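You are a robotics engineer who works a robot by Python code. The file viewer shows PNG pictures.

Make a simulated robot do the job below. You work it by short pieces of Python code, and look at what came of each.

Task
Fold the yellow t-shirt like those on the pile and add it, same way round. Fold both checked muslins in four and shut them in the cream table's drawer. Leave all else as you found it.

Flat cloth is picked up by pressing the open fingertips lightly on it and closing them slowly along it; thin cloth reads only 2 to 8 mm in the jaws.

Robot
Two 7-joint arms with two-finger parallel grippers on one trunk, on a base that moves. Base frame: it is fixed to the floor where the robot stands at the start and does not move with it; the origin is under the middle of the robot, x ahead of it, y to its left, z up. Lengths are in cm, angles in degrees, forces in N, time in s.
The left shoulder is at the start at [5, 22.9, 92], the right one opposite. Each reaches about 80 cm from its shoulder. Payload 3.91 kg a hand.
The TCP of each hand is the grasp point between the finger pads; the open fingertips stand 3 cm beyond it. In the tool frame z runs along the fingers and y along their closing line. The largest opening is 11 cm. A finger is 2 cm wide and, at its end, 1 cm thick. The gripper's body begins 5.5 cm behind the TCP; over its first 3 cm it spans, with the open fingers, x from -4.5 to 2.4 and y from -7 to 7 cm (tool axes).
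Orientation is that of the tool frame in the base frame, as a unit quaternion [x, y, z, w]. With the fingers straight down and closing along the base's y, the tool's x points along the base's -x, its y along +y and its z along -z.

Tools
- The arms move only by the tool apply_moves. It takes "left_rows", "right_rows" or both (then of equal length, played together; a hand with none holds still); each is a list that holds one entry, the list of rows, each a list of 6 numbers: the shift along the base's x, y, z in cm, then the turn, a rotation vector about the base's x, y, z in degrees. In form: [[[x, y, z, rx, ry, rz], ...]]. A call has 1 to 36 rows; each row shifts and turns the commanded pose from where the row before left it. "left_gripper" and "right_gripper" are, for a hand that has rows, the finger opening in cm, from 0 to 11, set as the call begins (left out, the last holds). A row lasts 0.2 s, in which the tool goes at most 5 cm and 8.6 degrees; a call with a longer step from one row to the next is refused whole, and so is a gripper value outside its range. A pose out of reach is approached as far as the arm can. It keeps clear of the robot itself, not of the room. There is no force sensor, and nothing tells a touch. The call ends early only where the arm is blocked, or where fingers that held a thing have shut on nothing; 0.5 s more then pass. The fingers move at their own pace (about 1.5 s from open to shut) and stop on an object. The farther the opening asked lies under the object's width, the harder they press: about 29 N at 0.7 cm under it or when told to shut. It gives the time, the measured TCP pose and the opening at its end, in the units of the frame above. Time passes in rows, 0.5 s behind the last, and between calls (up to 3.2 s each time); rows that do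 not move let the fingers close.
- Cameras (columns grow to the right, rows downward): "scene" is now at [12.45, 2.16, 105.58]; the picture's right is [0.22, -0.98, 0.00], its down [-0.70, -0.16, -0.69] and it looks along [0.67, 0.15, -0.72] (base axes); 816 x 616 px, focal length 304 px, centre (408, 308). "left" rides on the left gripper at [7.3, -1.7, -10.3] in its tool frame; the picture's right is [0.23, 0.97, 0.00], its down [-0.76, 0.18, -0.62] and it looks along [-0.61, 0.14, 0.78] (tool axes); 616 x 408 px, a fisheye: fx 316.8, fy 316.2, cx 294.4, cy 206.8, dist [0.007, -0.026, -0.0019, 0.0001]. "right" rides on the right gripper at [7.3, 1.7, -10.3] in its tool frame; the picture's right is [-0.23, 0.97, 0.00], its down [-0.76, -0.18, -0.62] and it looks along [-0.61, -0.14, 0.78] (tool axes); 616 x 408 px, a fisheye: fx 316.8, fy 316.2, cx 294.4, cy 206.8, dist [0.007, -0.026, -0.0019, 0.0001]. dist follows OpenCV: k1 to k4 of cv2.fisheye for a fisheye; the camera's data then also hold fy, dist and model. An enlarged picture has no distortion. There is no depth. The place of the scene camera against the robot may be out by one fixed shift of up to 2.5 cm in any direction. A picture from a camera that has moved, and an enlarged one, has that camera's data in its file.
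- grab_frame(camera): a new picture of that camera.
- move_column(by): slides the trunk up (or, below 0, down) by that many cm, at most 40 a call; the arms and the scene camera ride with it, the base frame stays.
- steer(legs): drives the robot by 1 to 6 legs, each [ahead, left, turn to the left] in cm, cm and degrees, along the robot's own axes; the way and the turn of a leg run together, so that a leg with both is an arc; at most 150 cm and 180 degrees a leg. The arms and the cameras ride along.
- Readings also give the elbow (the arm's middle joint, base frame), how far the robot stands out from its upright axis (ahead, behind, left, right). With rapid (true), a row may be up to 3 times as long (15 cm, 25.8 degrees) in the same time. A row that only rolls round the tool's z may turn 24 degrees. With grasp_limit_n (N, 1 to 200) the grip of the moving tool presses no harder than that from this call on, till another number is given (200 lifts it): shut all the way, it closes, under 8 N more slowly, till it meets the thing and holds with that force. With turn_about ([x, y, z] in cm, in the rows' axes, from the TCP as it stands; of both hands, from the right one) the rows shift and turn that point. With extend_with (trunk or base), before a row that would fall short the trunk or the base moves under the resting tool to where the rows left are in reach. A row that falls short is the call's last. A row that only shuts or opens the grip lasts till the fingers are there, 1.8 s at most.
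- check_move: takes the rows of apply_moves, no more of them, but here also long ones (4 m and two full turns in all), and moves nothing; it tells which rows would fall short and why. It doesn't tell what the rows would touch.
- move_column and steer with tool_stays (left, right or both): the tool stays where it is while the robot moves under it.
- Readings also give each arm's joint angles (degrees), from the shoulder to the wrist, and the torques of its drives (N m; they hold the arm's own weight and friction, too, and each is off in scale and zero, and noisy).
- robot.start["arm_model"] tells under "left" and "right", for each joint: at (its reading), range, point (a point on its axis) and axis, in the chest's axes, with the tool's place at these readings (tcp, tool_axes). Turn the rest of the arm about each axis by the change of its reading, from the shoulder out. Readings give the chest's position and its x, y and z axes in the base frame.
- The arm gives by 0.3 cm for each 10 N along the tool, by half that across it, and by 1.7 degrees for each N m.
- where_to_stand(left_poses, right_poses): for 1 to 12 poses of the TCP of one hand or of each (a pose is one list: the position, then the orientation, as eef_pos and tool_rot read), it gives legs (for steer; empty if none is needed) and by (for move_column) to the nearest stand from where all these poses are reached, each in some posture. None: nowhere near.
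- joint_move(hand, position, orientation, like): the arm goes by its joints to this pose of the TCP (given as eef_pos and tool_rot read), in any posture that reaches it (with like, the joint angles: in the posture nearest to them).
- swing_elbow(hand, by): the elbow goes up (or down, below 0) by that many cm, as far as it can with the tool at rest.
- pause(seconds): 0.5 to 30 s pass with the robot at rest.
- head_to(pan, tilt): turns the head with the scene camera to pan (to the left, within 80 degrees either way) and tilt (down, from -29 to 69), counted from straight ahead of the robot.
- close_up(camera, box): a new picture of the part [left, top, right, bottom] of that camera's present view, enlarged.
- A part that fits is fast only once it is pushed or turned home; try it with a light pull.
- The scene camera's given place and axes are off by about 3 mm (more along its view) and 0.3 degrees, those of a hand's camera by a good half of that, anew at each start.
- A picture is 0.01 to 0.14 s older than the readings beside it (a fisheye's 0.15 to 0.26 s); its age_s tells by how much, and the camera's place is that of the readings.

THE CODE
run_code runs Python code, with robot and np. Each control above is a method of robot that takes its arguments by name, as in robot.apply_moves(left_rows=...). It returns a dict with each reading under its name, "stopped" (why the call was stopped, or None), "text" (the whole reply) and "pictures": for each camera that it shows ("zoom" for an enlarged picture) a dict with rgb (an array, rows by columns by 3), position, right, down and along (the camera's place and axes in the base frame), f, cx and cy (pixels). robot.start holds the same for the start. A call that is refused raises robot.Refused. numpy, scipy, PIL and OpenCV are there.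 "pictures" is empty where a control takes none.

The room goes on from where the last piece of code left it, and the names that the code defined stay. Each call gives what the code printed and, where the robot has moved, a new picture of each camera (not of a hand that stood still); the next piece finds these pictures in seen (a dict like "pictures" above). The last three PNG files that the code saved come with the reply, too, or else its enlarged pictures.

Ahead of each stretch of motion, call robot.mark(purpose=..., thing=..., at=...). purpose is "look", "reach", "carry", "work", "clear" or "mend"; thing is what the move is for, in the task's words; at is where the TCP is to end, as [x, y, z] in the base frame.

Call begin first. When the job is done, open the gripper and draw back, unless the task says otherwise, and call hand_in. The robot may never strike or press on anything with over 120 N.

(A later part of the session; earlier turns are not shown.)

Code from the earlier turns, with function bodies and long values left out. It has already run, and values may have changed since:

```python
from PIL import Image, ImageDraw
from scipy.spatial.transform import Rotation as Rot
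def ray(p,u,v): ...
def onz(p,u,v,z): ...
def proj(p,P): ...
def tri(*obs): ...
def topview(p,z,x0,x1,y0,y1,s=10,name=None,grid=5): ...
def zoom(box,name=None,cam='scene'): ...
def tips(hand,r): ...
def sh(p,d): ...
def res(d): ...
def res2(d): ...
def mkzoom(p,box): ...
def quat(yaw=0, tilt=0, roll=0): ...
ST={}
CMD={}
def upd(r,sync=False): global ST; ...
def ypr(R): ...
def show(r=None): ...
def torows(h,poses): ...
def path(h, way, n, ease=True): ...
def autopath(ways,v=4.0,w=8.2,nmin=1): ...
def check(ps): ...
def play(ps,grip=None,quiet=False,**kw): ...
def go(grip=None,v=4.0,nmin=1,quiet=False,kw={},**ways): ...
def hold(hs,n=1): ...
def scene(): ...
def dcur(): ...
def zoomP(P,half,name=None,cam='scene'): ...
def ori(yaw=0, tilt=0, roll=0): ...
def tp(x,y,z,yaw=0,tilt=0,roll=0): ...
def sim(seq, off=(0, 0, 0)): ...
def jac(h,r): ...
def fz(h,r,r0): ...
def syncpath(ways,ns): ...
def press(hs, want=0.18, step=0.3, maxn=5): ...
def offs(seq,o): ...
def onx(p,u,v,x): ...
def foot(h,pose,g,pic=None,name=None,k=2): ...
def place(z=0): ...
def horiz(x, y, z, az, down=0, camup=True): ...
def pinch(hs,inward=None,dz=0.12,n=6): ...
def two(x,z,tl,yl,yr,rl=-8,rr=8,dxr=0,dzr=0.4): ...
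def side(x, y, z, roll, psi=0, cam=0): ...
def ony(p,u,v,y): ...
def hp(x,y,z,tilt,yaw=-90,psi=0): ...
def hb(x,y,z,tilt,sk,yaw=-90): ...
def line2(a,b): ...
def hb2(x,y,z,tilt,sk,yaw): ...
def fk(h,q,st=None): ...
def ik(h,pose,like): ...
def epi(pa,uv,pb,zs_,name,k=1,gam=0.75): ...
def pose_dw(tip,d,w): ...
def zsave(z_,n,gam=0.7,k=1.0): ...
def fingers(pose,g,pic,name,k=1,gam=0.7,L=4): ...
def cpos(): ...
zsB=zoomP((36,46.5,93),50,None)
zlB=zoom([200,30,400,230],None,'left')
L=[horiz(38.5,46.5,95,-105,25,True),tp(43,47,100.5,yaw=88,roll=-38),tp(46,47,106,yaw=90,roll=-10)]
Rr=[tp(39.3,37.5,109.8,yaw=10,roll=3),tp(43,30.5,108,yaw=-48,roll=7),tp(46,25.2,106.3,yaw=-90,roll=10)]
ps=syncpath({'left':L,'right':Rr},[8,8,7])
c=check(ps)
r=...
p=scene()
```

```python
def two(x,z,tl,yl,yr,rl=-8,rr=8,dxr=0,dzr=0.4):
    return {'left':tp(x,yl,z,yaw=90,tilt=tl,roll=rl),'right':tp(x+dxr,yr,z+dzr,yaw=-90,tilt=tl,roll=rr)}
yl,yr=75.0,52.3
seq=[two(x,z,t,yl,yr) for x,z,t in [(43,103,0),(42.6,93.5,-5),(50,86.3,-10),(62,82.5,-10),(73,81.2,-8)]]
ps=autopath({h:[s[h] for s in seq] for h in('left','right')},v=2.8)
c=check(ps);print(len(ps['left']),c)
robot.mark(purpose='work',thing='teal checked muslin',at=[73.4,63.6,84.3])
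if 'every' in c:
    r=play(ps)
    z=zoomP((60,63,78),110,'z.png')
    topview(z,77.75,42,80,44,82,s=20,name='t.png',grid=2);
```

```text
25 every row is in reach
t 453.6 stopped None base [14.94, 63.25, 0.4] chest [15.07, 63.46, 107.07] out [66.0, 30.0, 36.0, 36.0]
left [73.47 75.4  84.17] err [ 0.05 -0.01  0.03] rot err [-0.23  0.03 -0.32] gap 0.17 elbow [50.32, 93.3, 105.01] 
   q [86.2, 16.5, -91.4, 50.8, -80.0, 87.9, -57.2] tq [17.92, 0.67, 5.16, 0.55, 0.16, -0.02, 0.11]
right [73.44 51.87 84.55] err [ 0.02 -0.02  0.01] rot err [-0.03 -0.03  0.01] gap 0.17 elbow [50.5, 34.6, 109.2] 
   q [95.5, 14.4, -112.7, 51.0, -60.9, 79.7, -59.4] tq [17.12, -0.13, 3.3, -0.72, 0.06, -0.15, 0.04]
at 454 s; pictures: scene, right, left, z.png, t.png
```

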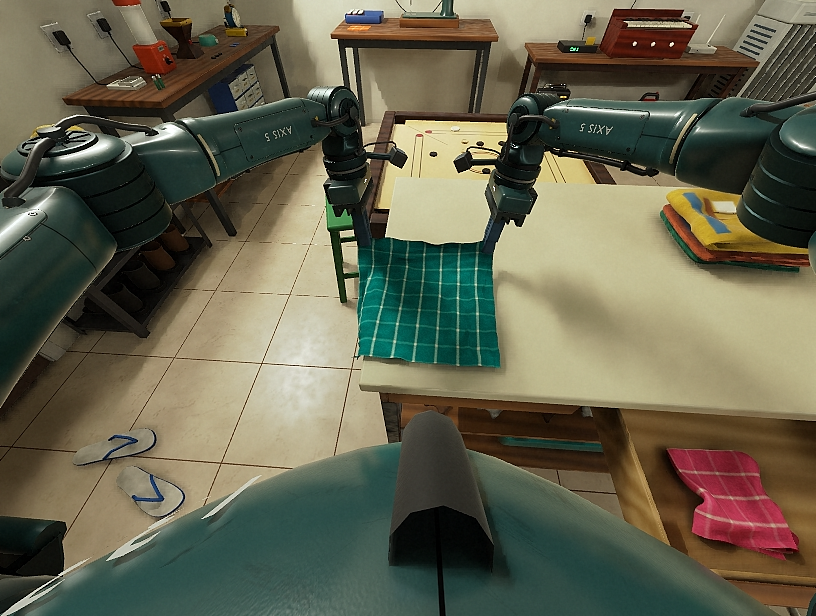

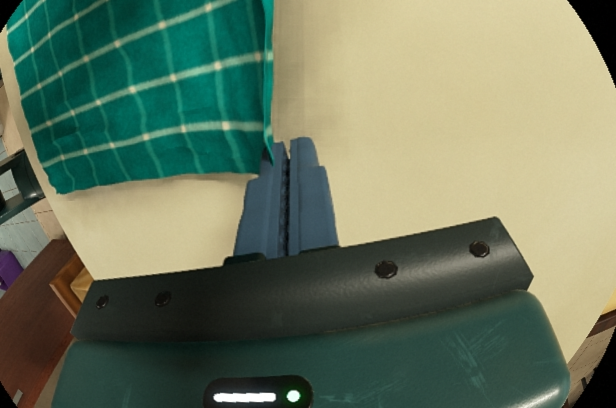

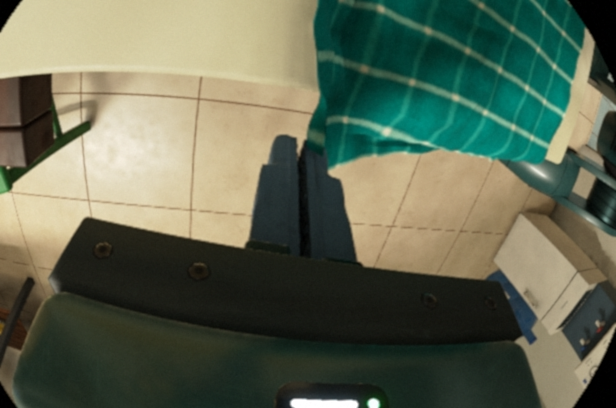

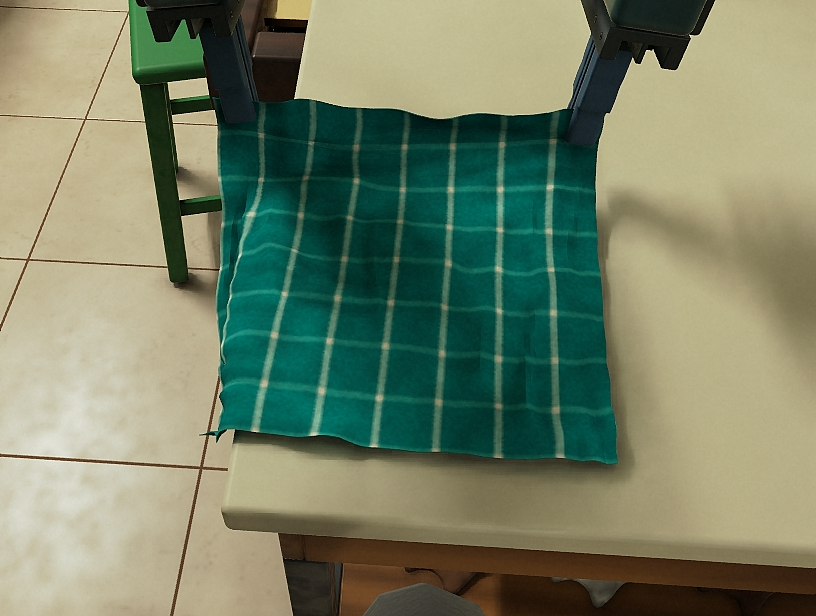

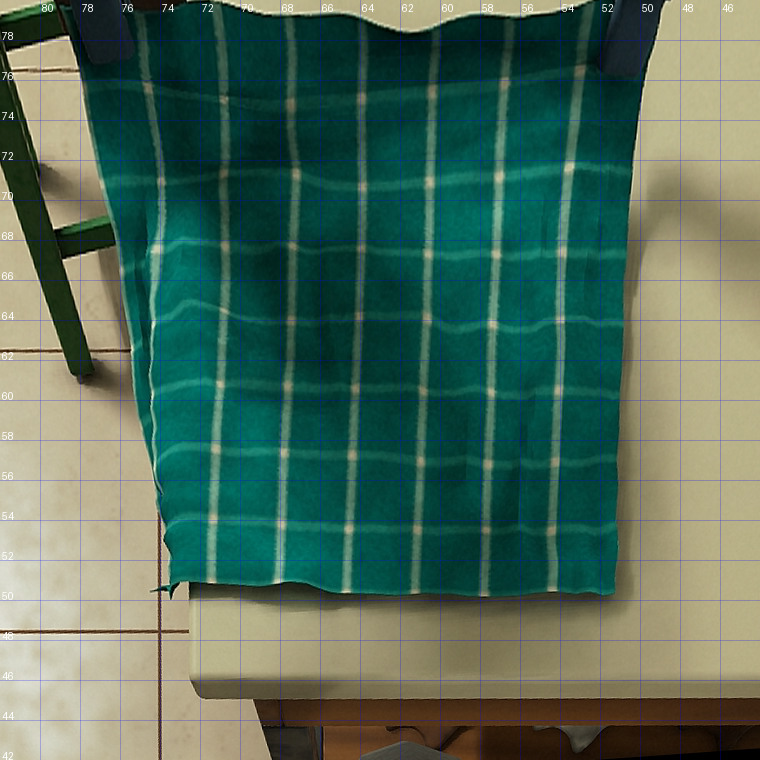

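```python
L=[tp(x,y,z,yaw=90,tilt=t,roll=-8) for x,y,z,t in [(70.8,75.1,85,0),(64.5,75.2,87.3,12),(57.8,75.3,84.9,24),(54.0,75.3,79.6,35)]]
Rr=[tp(x,y,z,yaw=-90,tilt=t,roll=8) for x,y,z,t in [(70.6,52.4,85.3,0),(64.2,52.5,87.6,12),(57.4,52.6,85.2,24),(53.7,52.6,80.0,35)]]
ps=syncpath({'left':L,'right':Rr},[3,3,4,4])
c=check(ps);print(c)
robot.mark(purpose='work',thing='teal checked muslin',at=[52.2,64,82.3])
if 'every' in c:
    r=play(ps)
    z=zoomP((57,63,78),90,'z.png')
    topview(z,77.9,44,72,46,80,s=22,name='t.png',grid=2);
```

```text
every row is in reach
t 457.1 stopped None base [14.95, 63.25, 0.4] chest [15.09, 63.47, 107.21] out [40.0, 30.0, 50.0, 46.0]
left [52.31 75.59 82.03] err [ 0.03 -0.05 -0.  ] rot err [0.15 0.04 0.07] gap 0.17 elbow [42.79, 107.21, 103.49] 
   q [82.1, 45.5, -106.9, 139.2, -147.4, 79.0, 15.9] tq [10.41, 0.29, 5.23, 1.81, -0.6, 0.01, 0.02]
right [52.04 52.27 82.43] err [ 0.06  0.01 -0.  ] rot err [0.13 0.36 0.12] gap 0.17 elbow [46.01, 24.22, 112.5] 
   q [104.3, 34.7, -128.2, 139.4, -144.1, 69.1, 33.6] tq [10.91, 0.08, 3.56, 2.05, -0.55, -0.13, 0.06]
at 457 s; pictures: scene, right, left, z.png, t.png
```

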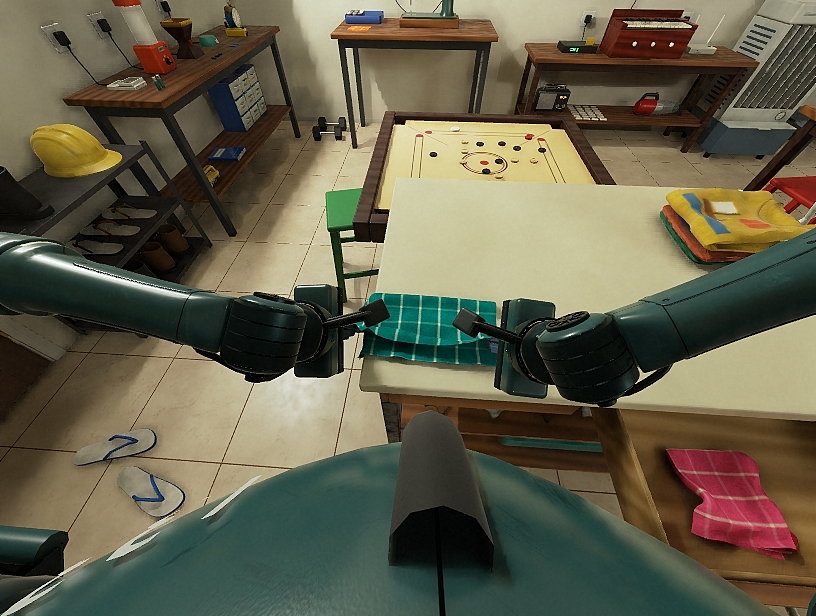

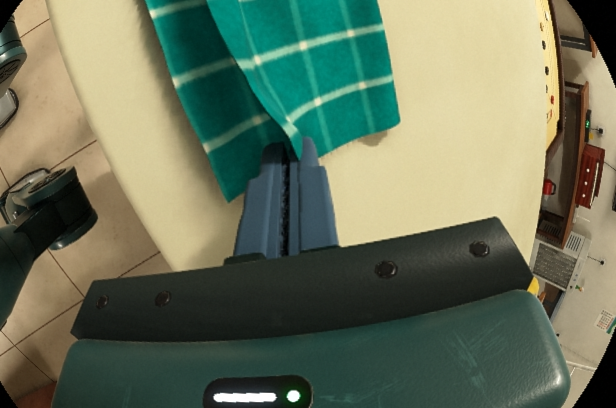

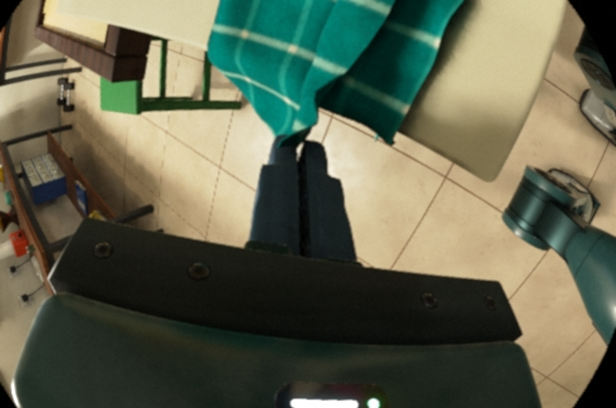

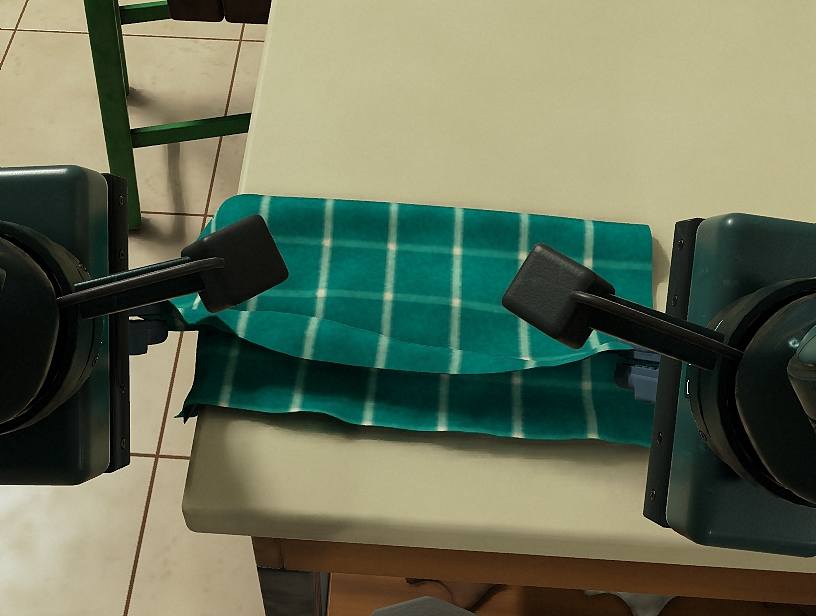

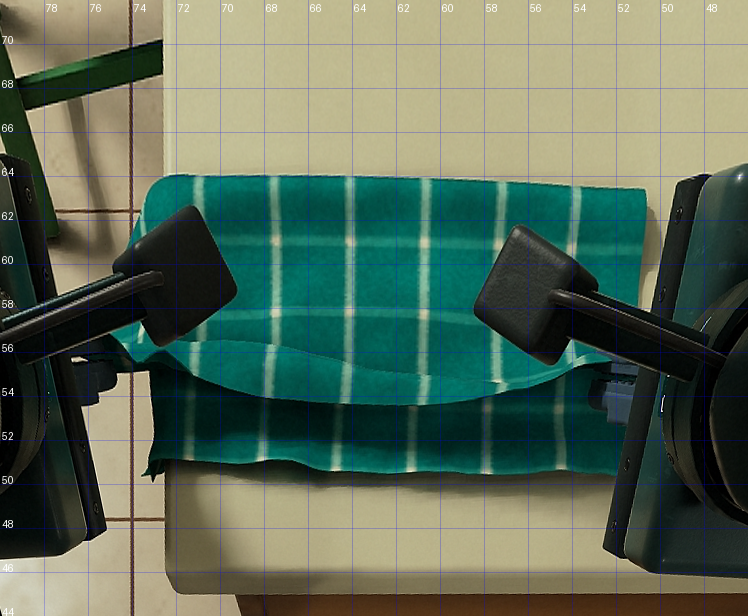

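```python
import inspect
show()
```

```text
t 457.1 stopped None base [14.95, 63.25, 0.4] chest [15.09, 63.47, 107.21] out [40.0, 30.0, 50.0, 46.0]
left [52.31 75.59 82.03] err [ 0.03 -0.05 -0.  ] rot err [0.15 0.04 0.07] gap 0.17 elbow [42.79, 107.21, 103.49] 
   q [82.1, 45.5, -106.9, 139.2, -147.4, 79.0, 15.9] tq [10.41, 0.29, 5.23, 1.81, -0.6, 0.01, 0.02]
right [52.04 52.27 82.43] err [ 0.06  0.01 -0.  ] rot err [0.13 0.36 0.12] gap 0.17 elbow [46.01, 24.22, 112.5] 
   q [104.3, 34.7, -128.2, 139.4, -144.1, 69.1, 33.6] tq [10.91, 0.08, 3.56, 2.05, -0.55, -0.13, 0.06]
at 457 s; pictures: none, as the robot has not moved
```

```python
z=zoomP([57,64,78],75,'a.png')
topview(z,77.9,44,72,44,84,25,'b.png',grid=2)
pl=robot.grab_frame(camera='left')['pictures']['left'];pr=robot.grab_frame(camera='right')['pictures']['right']
Image.fromarray(np.vstack([pl['rgb'],pr['rgb']])).resize((924,1224),Image.BICUBIC).save('c.png')
```

```text
at 457 s; pictures: a.png, b.png, c.png
```

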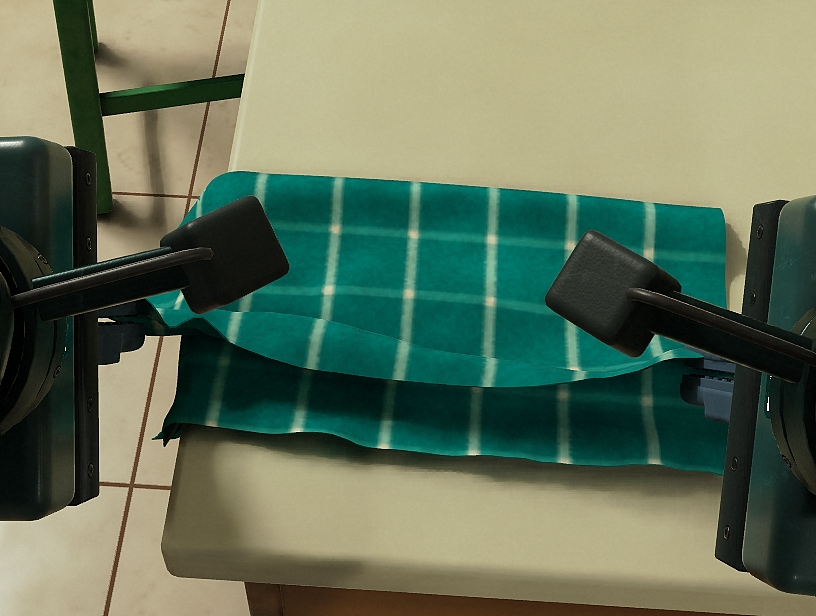

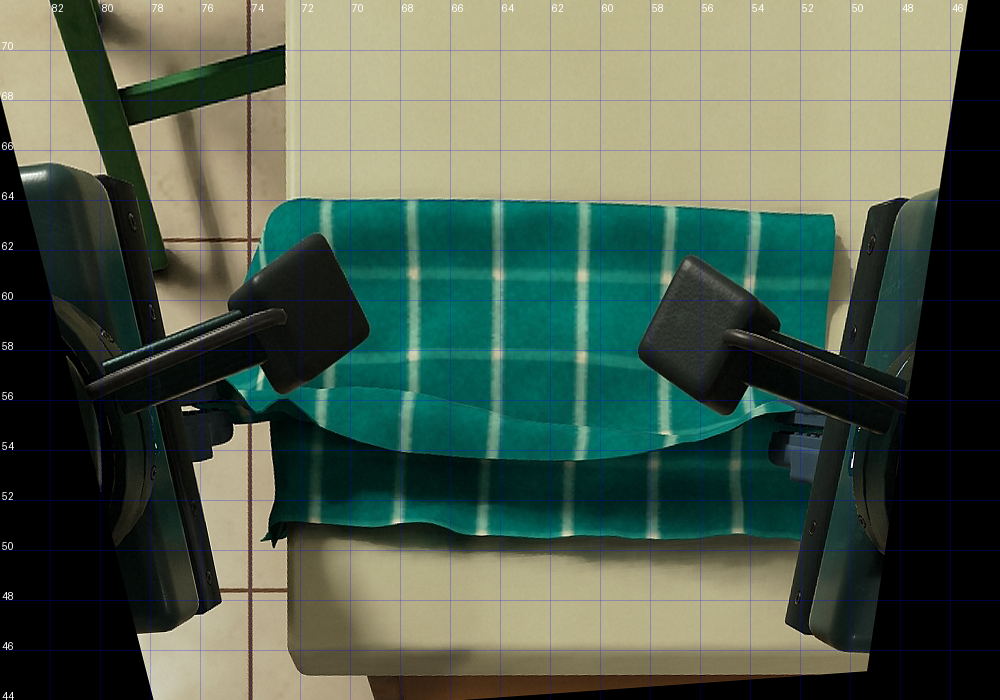

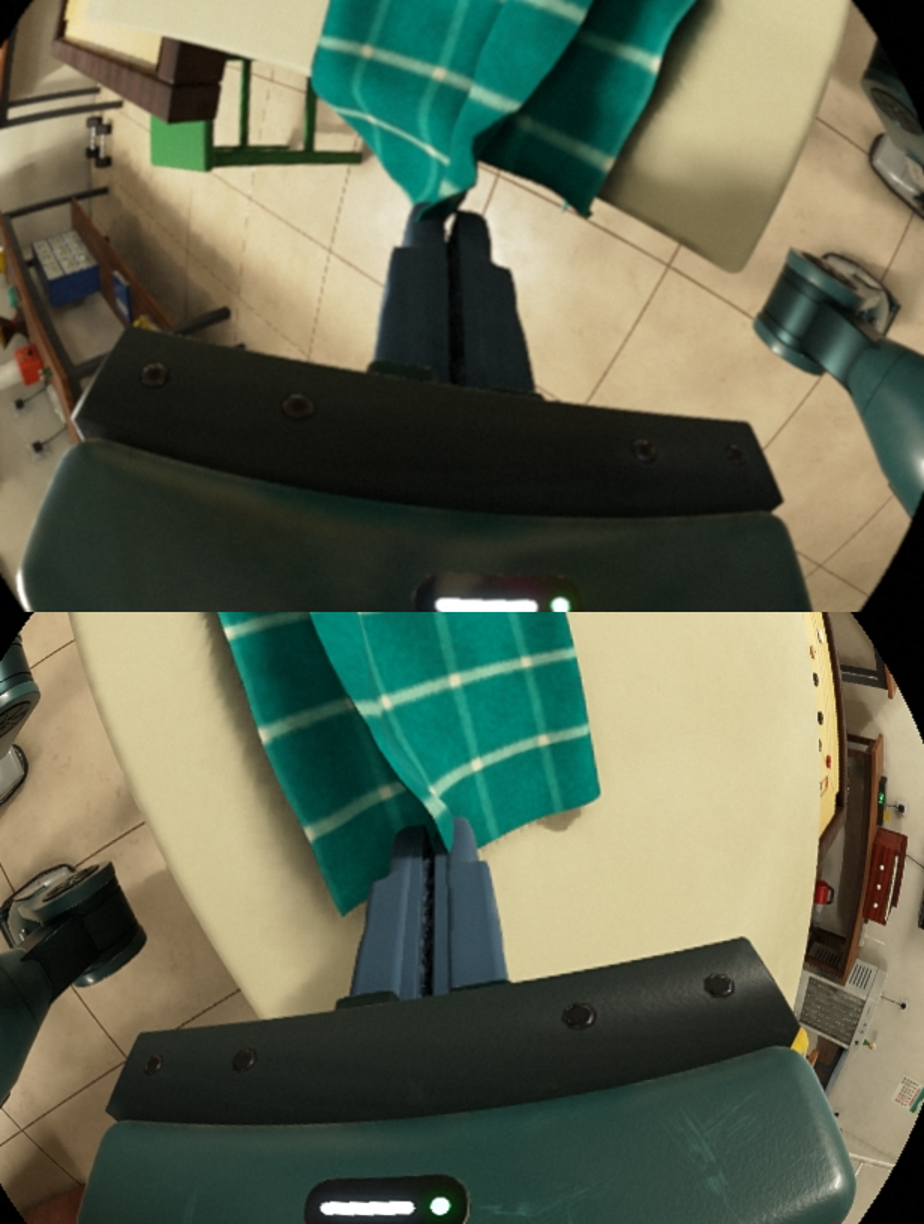

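```python
robot.mark(purpose='work',thing='teal checked muslin: finish the first fold',at=[51.6,75.6,82])
ps=syncpath({'left':[tp(53.3,75.4,79.5,90,35,-8)],'right':[tp(53.1,52.6,79.9,-90,35,8)]},[2])
play(ps,quiet=True)
robot.mark(purpose='clear',thing='teal checked muslin: let go of the corners',at=[48,77,82])
ps=syncpath({'left':[tp(53.1,75.4,79.6,90,35,-8),tp(49.8,76.6,79.7,90,38,-10)],'right':[tp(52.9,52.6,80.0,-90,35,8),tp(49.6,51.4,80.4,-90,38,10)]},[4,4])
r=play(ps,grip={'left':2.6,'right':2.6})
z=zoomP([57,64,78],75,'a.png')
pl=robot.grab_frame(camera='left')['pictures']['left'];pr=robot.grab_frame(camera='right')['pictures']['right']
Image.fromarray(np.vstack([pl['rgb'],pr['rgb']])).resize((924,1224),Image.BICUBIC).save('c.png')
```

```text
t 460.8 stopped None base [14.94, 63.25, 0.4] chest [15.07, 63.48, 107.15] out [39.0, 30.0, 51.0, 47.0]
left [50.22 76.05 82.02] err [ 2.27 -0.96 -0.01] rot err [ 0.9   1.69 -0.37] gap 2.58 elbow [42.1, 107.8, 102.98] 
   q [81.0, 47.2, -108.9, 143.8, -152.2, 80.8, 18.9] tq [8.9, 0.14, 5.03, 1.96, -0.63, 0.07, 0.12]
right [50.09 51.84 82.55] err [ 2.34  0.85 -0.18] rot err [-1.    1.71  0.16] gap 2.58 elbow [45.91, 23.82, 111.7] 
   q [102.6, 35.5, -128.7, 143.7, -148.8, 73.5, 37.2] tq [9.68, -0.47, 3.03, 2.32, -0.56, -0.02, 0.1]
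at 461 s; pictures: scene, right, left, a.png, c.png
```

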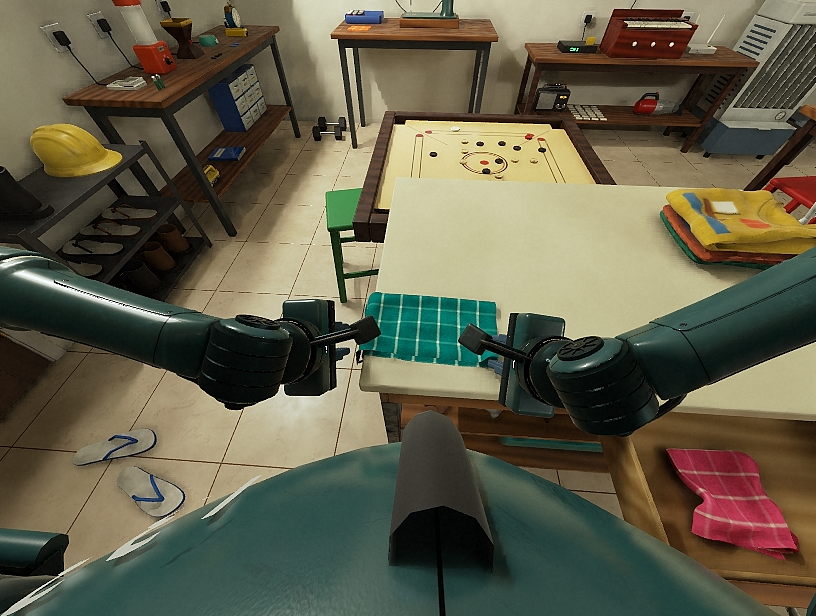

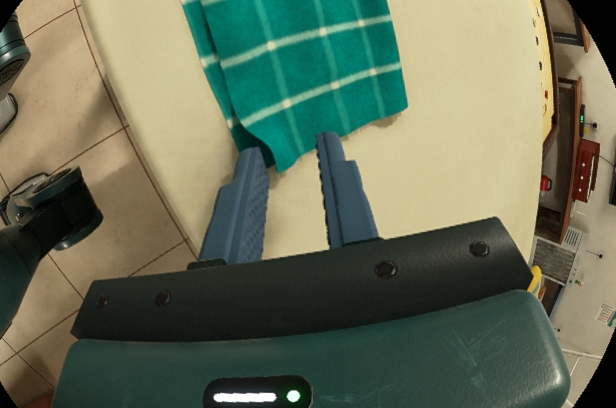

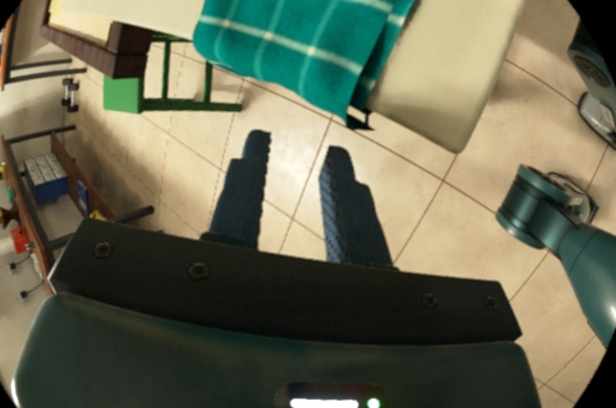

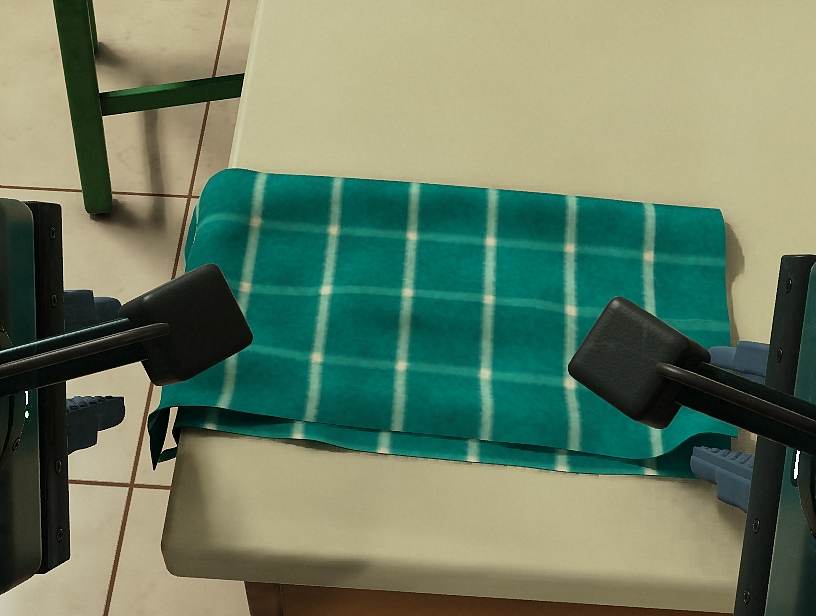

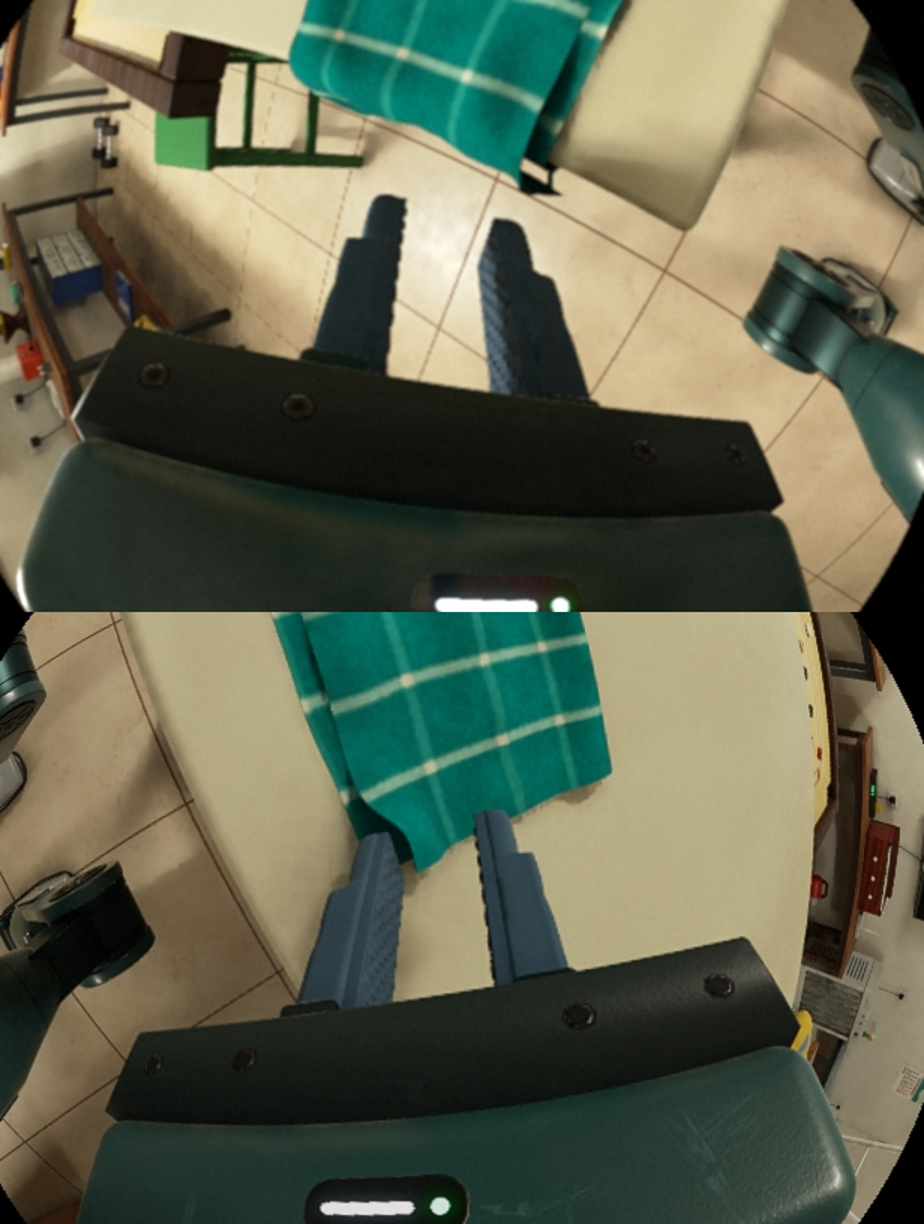

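```python
upd(ST,True)
wl=[tp(54.5,77.3,80.8,96,24,-26),side(57,78.3,81,-52,0,118),side(58,79.5,79.5,-80,-3,155),side(57.4,79,76.5,-102,0,180)]
wr=[tp(52,48.5,82.5,-88,30,10),tp(51,41,87,-75,20,8),tp(50,36,90,-65,15,5)]
ps=autopath({'left':wl,'right':wr},v=4)
print(len(ps['left']));print(check(ps))
```

```text
22
right hand would fall short: row 2, 4, 6, 8, 10 (row 2: joint 4 at its end (1 is at the shoulder); short by 0.8 cm and 1.0 degrees; another posture of the arm reaches the last pose; with extend_with the robot looks for a place from which the rows are in reach)
at 461 s; pictures: scene
```

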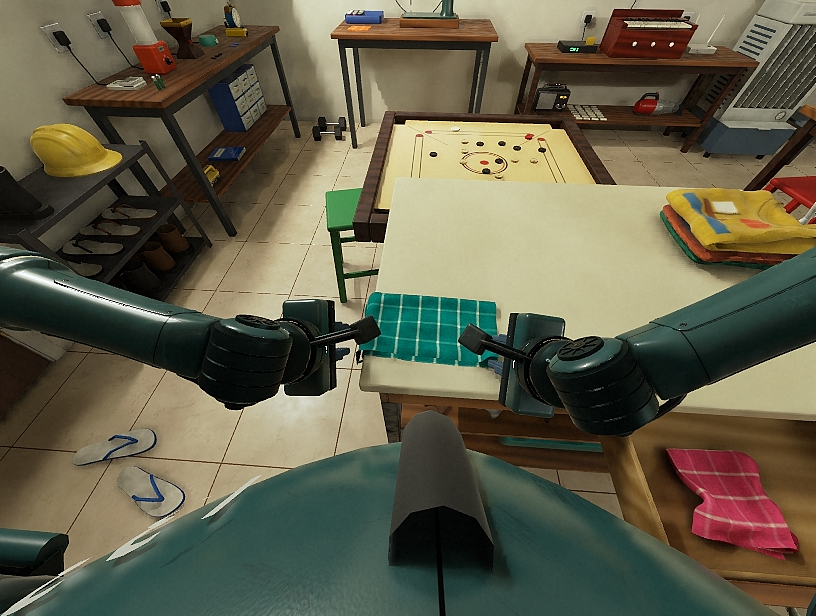

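```python
wr=[tp(52,48.5,81.5,-88,22,10),tp(52,41,85,-75,10,10),tp(51,35,88,-65,5,10)]
ps=autopath({'left':wl,'right':wr},v=4)
print(len(ps['left']));t=check(ps);print(t)
print(CMD['right'][0]+3*CMD['right'][1].as_matrix()[:,2],CMD['left'][0]+3*CMD['left'][1].as_matrix()[:,2])
```

```text
22
every row is in reach
[51.87 52.21 80.16] [51.99 75.66 79.63]
at 461 s; pictures: scene
```

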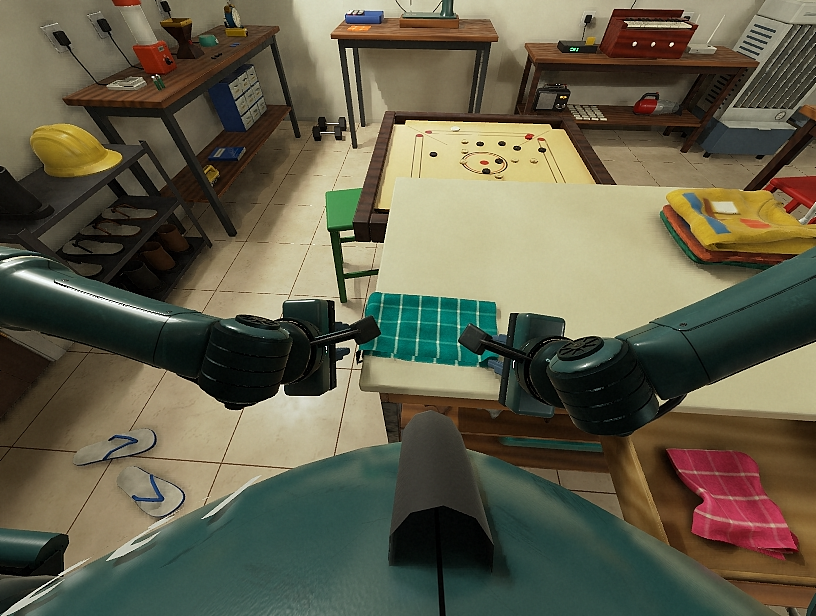

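```python
robot.mark(purpose='reach',thing='teal checked muslin: hanging end for the second fold',at=[57.4,82,76])
r=play(ps,grip={'left':9.0})
z=zoomP([57,66,77],75,'a.png')
topview(z,77.9,44,72,44,84,25,'b.png',grid=2)
pl=robot.grab_frame(camera='left')['pictures']['left']
zl=zoom([130,0,470,300],None,'left');zsave(zl,'c.png',0.7)
```

```text
t 466.3 stopped None base [14.95, 63.25, 0.4] chest [15.07, 63.48, 107.15] out [53.0, 30.0, 51.0, 60.0]
left [57.34 81.9  75.87] err [-0.06 -0.03 -0.01] rot err [ 0.3   0.06 -0.25] gap 8.98 elbow [36.11, 108.1, 91.8] 
   q [46.0, 48.1, -88.8, 66.6, 7.8, 79.8, -44.8] tq [11.55, 4.58, 4.91, 2.06, 0.64, 0.51, 0.04]
right [50.7  34.42 90.93] err [-0.04 -0.06 -0.01] rot err [ 0.15 -0.24 -0.04] gap 2.58 elbow [27.11, 10.51, 110.29] 
   q [121.9, 79.0, -119.4, 127.7, -81.1, 77.0, -67.9] tq [7.43, -4.24, 4.46, 1.34, -0.16, -0.36, 0.13]
at 466 s; pictures: scene, right, left, a.png, b.png, c.png
```

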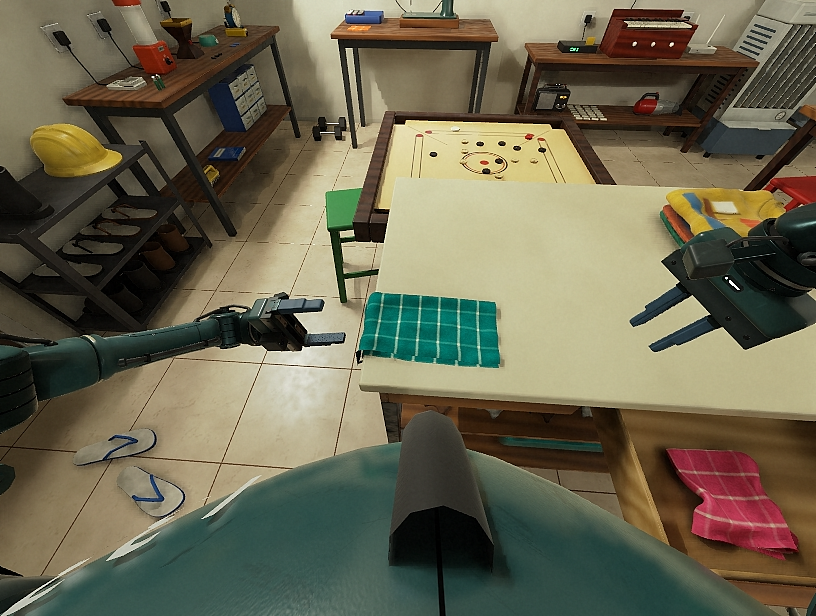

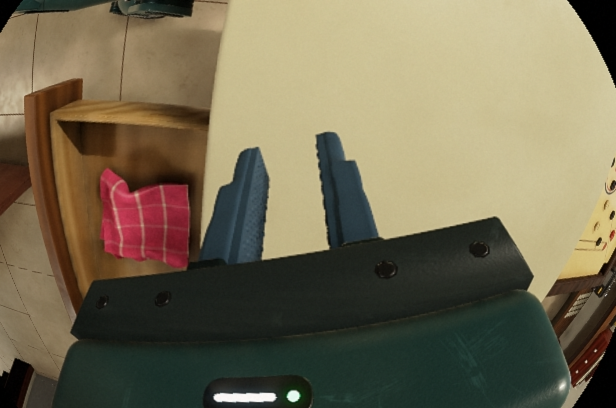

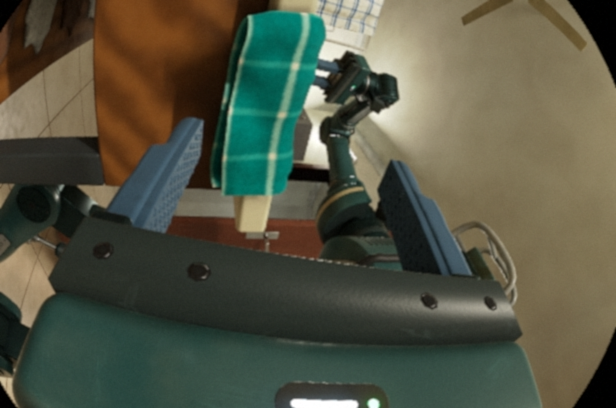

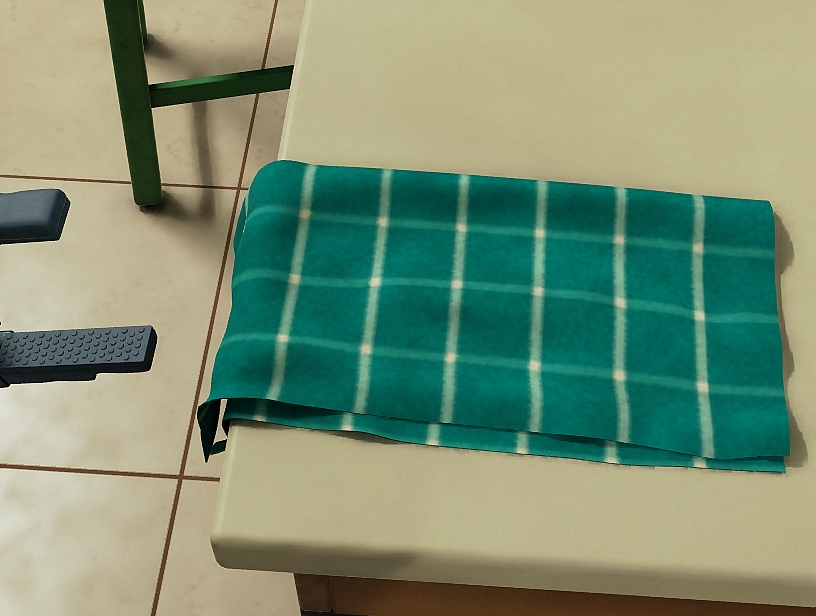

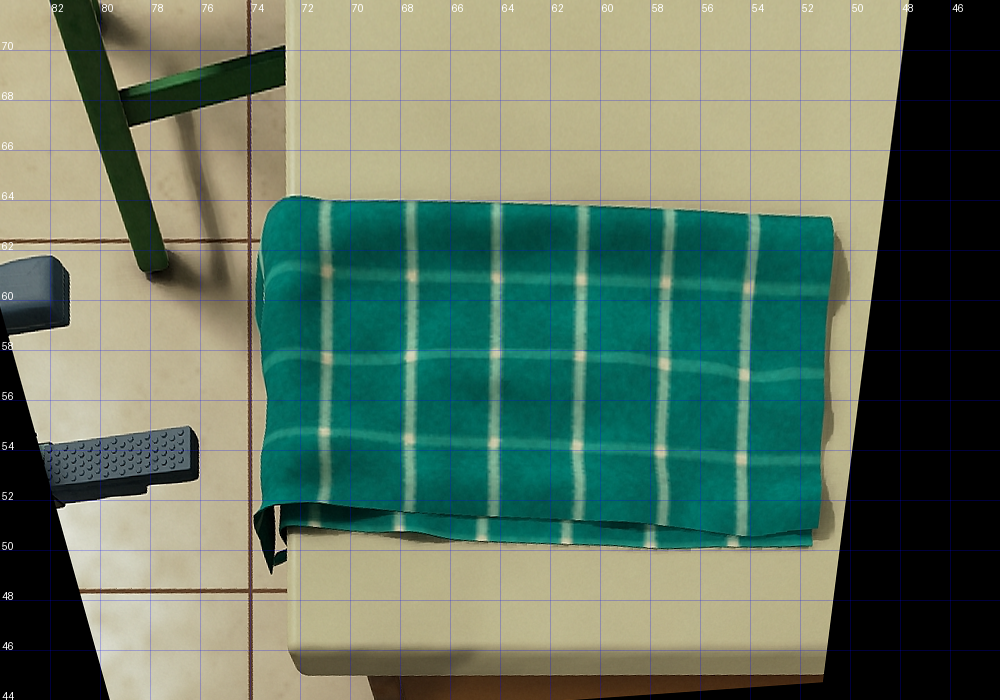

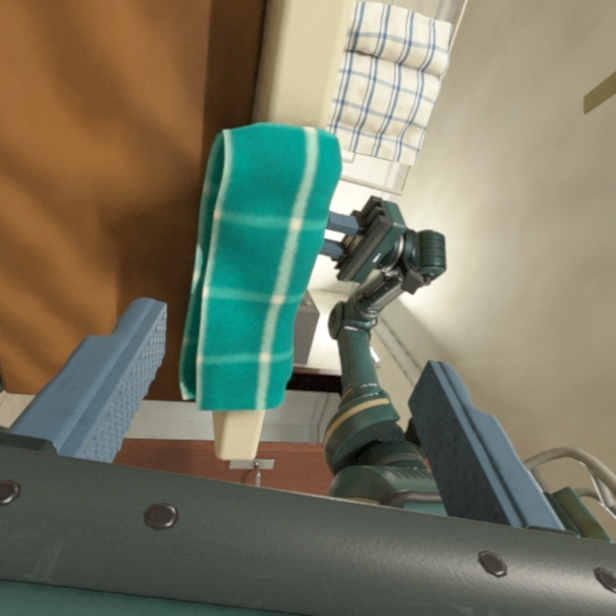

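```python
print(tri((z,206,462),(zl,198,410)))
print(tri((z,214,455),(zl,181,398)))
for uv in [(222,131),(217,215),(207,297),(199,360),(198,410)]:
    print('top',uv,[np.round(ony(zl,*uv,y),1) for y in (73,73.6,74.2)])
for uv in [(208,165),(196,250),(183,350),(181,398)]:
    print('bot',uv,[np.round(ony(zl,*uv,y),1) for y in (72,72.6,73.2)])
print('table edge',[np.round(ony(zl,*uv,72.2),1) for uv in [(258,100),(335,100),(216,455),(258,458)]])
zz=zoom([200,0,340,220],None,'left');zsave(zz,'c.png',0.6)
z2=zoomP([55,73,75],28,'a.png')
```

```text
(array([50.94, 74.1 , 73.83]), [0.15, 0.15])
(array([51.66, 74.04, 72.96]), [0.21, 0.21])
top (222, 131) [array([62.7, 73. , 73.6]), array([62.8, 73.6, 73.6]), array([62.9, 74.2, 73.5])]
top (217, 215) [array([59.9, 73. , 73.8]), array([60.1, 73.6, 73.7]), array([60.2, 74.2, 73.7])]
top (207, 297) [array([56.4, 73. , 73.7]), array([56.7, 73.6, 73.7]), array([56.9, 74.2, 73.6])]
top (199, 360) [array([53.1, 73. , 73.7]), array([53.4, 73.6, 73.6]), array([53.8, 74.2, 73.6])]
top (198, 410) [array([49.9, 73. , 73.9]), array([50.4, 73.6, 73.9]), array([50.8, 74.2, 73.8])]
bot (208, 165) [array([61.4, 72. , 73.3]), array([61.5, 72.6, 73.3]), array([61.6, 73.2, 73.2])]
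bot (196, 250) [array([58.1, 72. , 73.1]), array([58.3, 72.6, 73.1]), array([58.5, 73.2, 73.1])]
bot (183, 350) [array([53. , 72. , 72.9]), array([53.3, 72.6, 72.9]), array([53.7, 73.2, 72.9])]
bot (181, 398) [array([49.9, 72. , 73. ]), array([50.3, 72.6, 73. ]), array([50.8, 73.2, 73. ])]
table edge [array([63.9, 72.2, 74.8]), array([64.5, 72.2, 77.7]), array([45.7, 72.2, 75.4]), array([45.6, 72.2, 78.2])]
at 466 s; pictures: c.png, a.png
```

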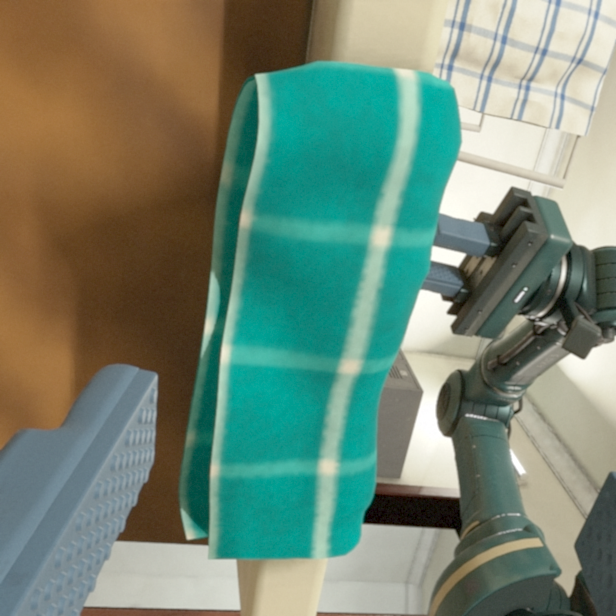

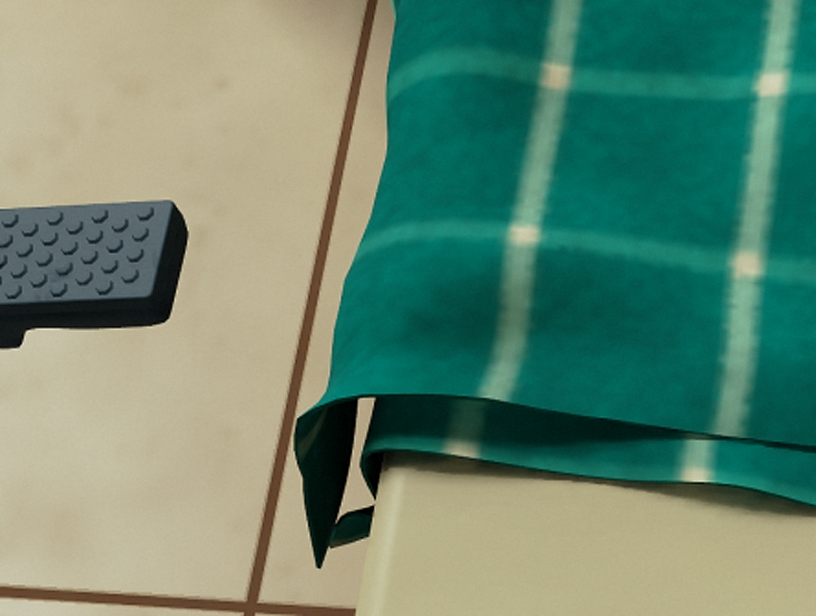

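```python
def lowpad(x,y,z,roll,g,psi=0):
    R=Rot.from_euler('z',psi,degrees=True)*ori(180,0,roll);M=R.as_matrix();u=M[:,1]*np.sign(M[2,1])
    return (np.array([x,y,z],float)+u*g/2-3*M[:,2],R)
print(CMD['left'][0],lowpad(57.4,78,72.1,-102,9)[0])
robot.mark(purpose='reach',thing='teal checked muslin: scoop the hanging end',at=[57.1,77.5,78.4])
ps=syncpath({'left':[lowpad(57.2,74.6,71.9,-102,9),lowpad(57.1,71.5,72.2,-102,9)]},[2,3])
r=play(ps,quiet=True)
zz=zoom([150,0,370,260],None,'left');zsave(zz,'a.png',0.6)
show()
```

```text
[57.4  81.93 75.88] [57.4  81.87 75.88]
t 467.6 stopped None base [14.94, 63.25, 0.4] chest [15.06, 63.49, 107.18] out [52.0, 30.0, 49.0, 60.0]
left [57.07 75.42 75.94] err [-0.03  0.05 -0.04] rot err [ 0.39  0.07 -0.09] gap 8.98 elbow [37.21, 106.51, 90.8] 
   q [46.2, 44.1, -89.4, 72.5, 8.5, 70.0, -46.7] tq [11.7, 3.03, 5.13, 2.14, 0.57, 0.77, 0.09]
right [50.68 34.44 90.92] err [-0.06 -0.04 -0.02] rot err [ 0.15 -0.24 -0.04] gap 2.58 elbow [27.1, 10.51, 110.4] 
   q [121.8, 79.0, -119.4, 127.7, -81.1, 76.9, -67.8] tq [6.83, -3.85, 4.07, 0.9, -0.05, -0.45, 0.04]
at 468 s; pictures: scene, left, a.png
```

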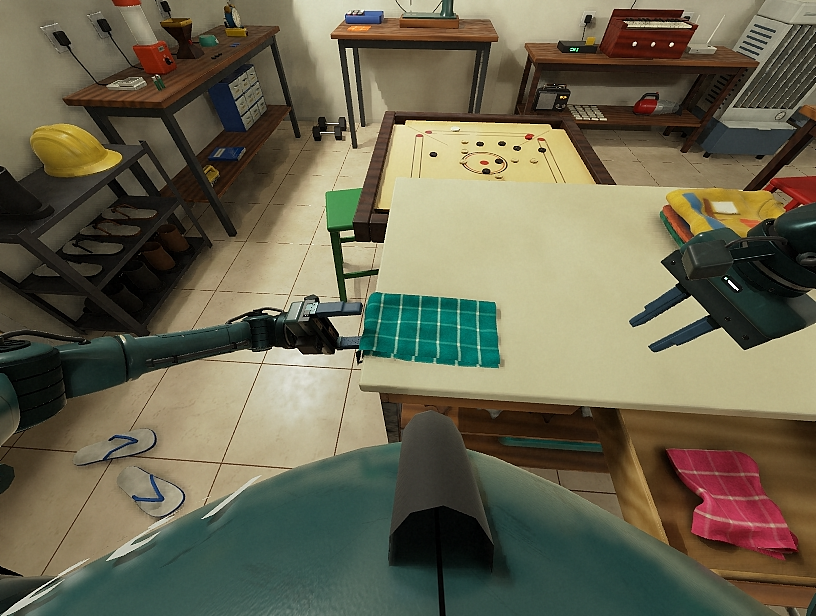

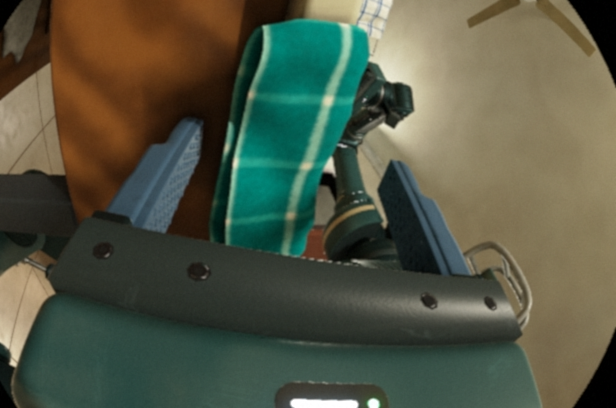

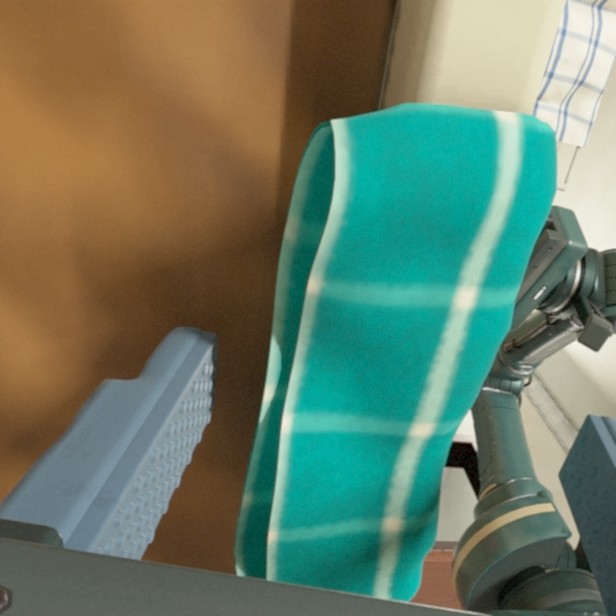

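```python
zA=zz
print('top stripe1',tri((zl,217,215),(zA,315,288)))
print('top stripe2',tri((zl,207,297),(zA,289,420)))
print('top stripe3',tri((zl,199,360),(zA,273,537)))
print('bot patch',tri((zl,198,255),(zA,273,362)))
print('bot stripe3',tri((zl,185,343),(zA,247,500)))
fingers(CMD['left'],9,zA,'a.png')
zb=zoom([195,90,265,190],None,'left');zsave(zb,'b.png',0.6)
```

```text
top stripe1 (array([60.14, 73.82, 73.74]), [0.06, 0.06])
top stripe2 (array([55.8 , 71.58, 73.9 ]), [0.05, 0.05])
top stripe3 (array([53.35, 73.45, 73.67]), [0.04, 0.04])
bot patch (array([58.41, 73.56, 73.17]), [0.04, 0.04])
bot stripe3 (array([53.4 , 72.05, 73.02]), [0.04, 0.04])
at 468 s; pictures: a.png, b.png
```

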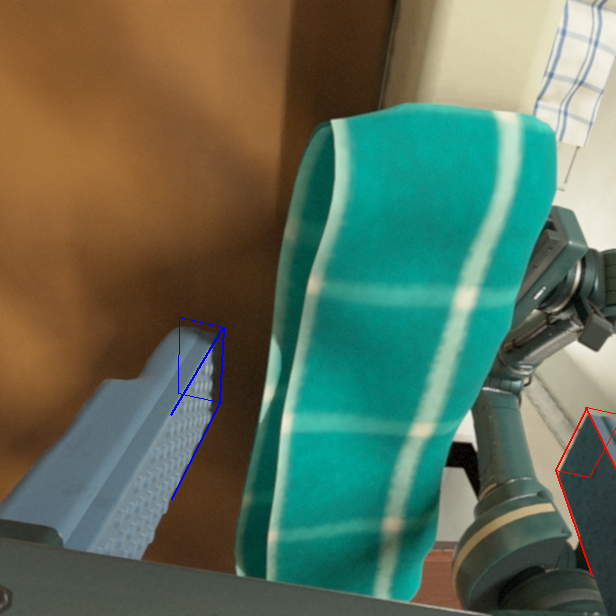

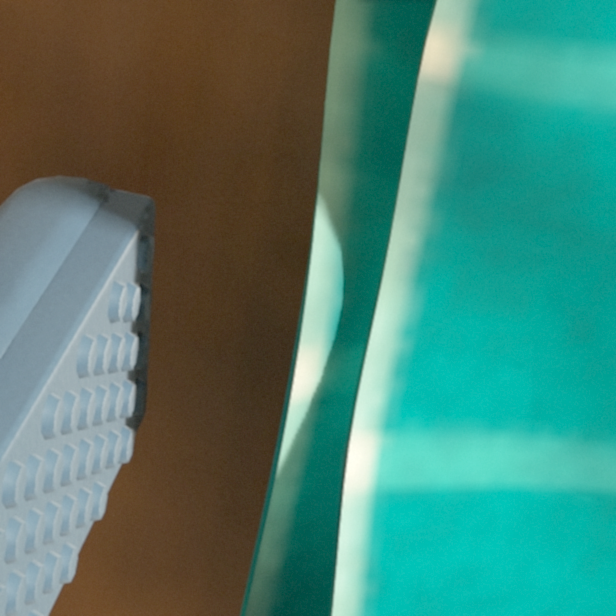

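```python
print('bot stripe2',[np.round(onx(zb,308,385,x),2) for x in (56.3,56.8,57.3)])
print('top stripe2',[np.round(onx(zb,362,455,x),2) for x in (56.5,57.0,57.5)])
print('top stripe1',[np.round(onx(zb,436,55,x),2) for x in (59.8,60.3)])
print('bot stripe1',[np.round(onx(zA,293,237,x),2) for x in (59.6,60.1)])
print('bot stripe3',[np.round(onx(zA,247,500,x),2) for x in (53.2,53.7)])
Image.fromarray((255*(zl['rgb']/255.)**0.6).astype('uint8')[200:420,150:370]).resize((880,880),Image.BICUBIC).save('a.png')
```

```text
bot stripe2 [array([56.3 , 71.35, 73.41]), array([56.8 , 72.21, 73.33]), array([57.3 , 73.08, 73.25])]
top stripe2 [array([56.5 , 72.72, 73.77]), array([57.  , 73.52, 73.66]), array([57.5 , 74.32, 73.56])]
top stripe1 [array([59.8 , 72.69, 73.9 ]), array([60.3 , 74.09, 73.71])]
bot stripe1 [array([59.6 , 68.9 , 73.78]), array([60.1 , 70.64, 73.6 ])]
bot stripe3 [array([53.2 , 71.8 , 73.07]), array([53.7 , 72.4 , 73.03])]
at 468 s; pictures: a.png
```

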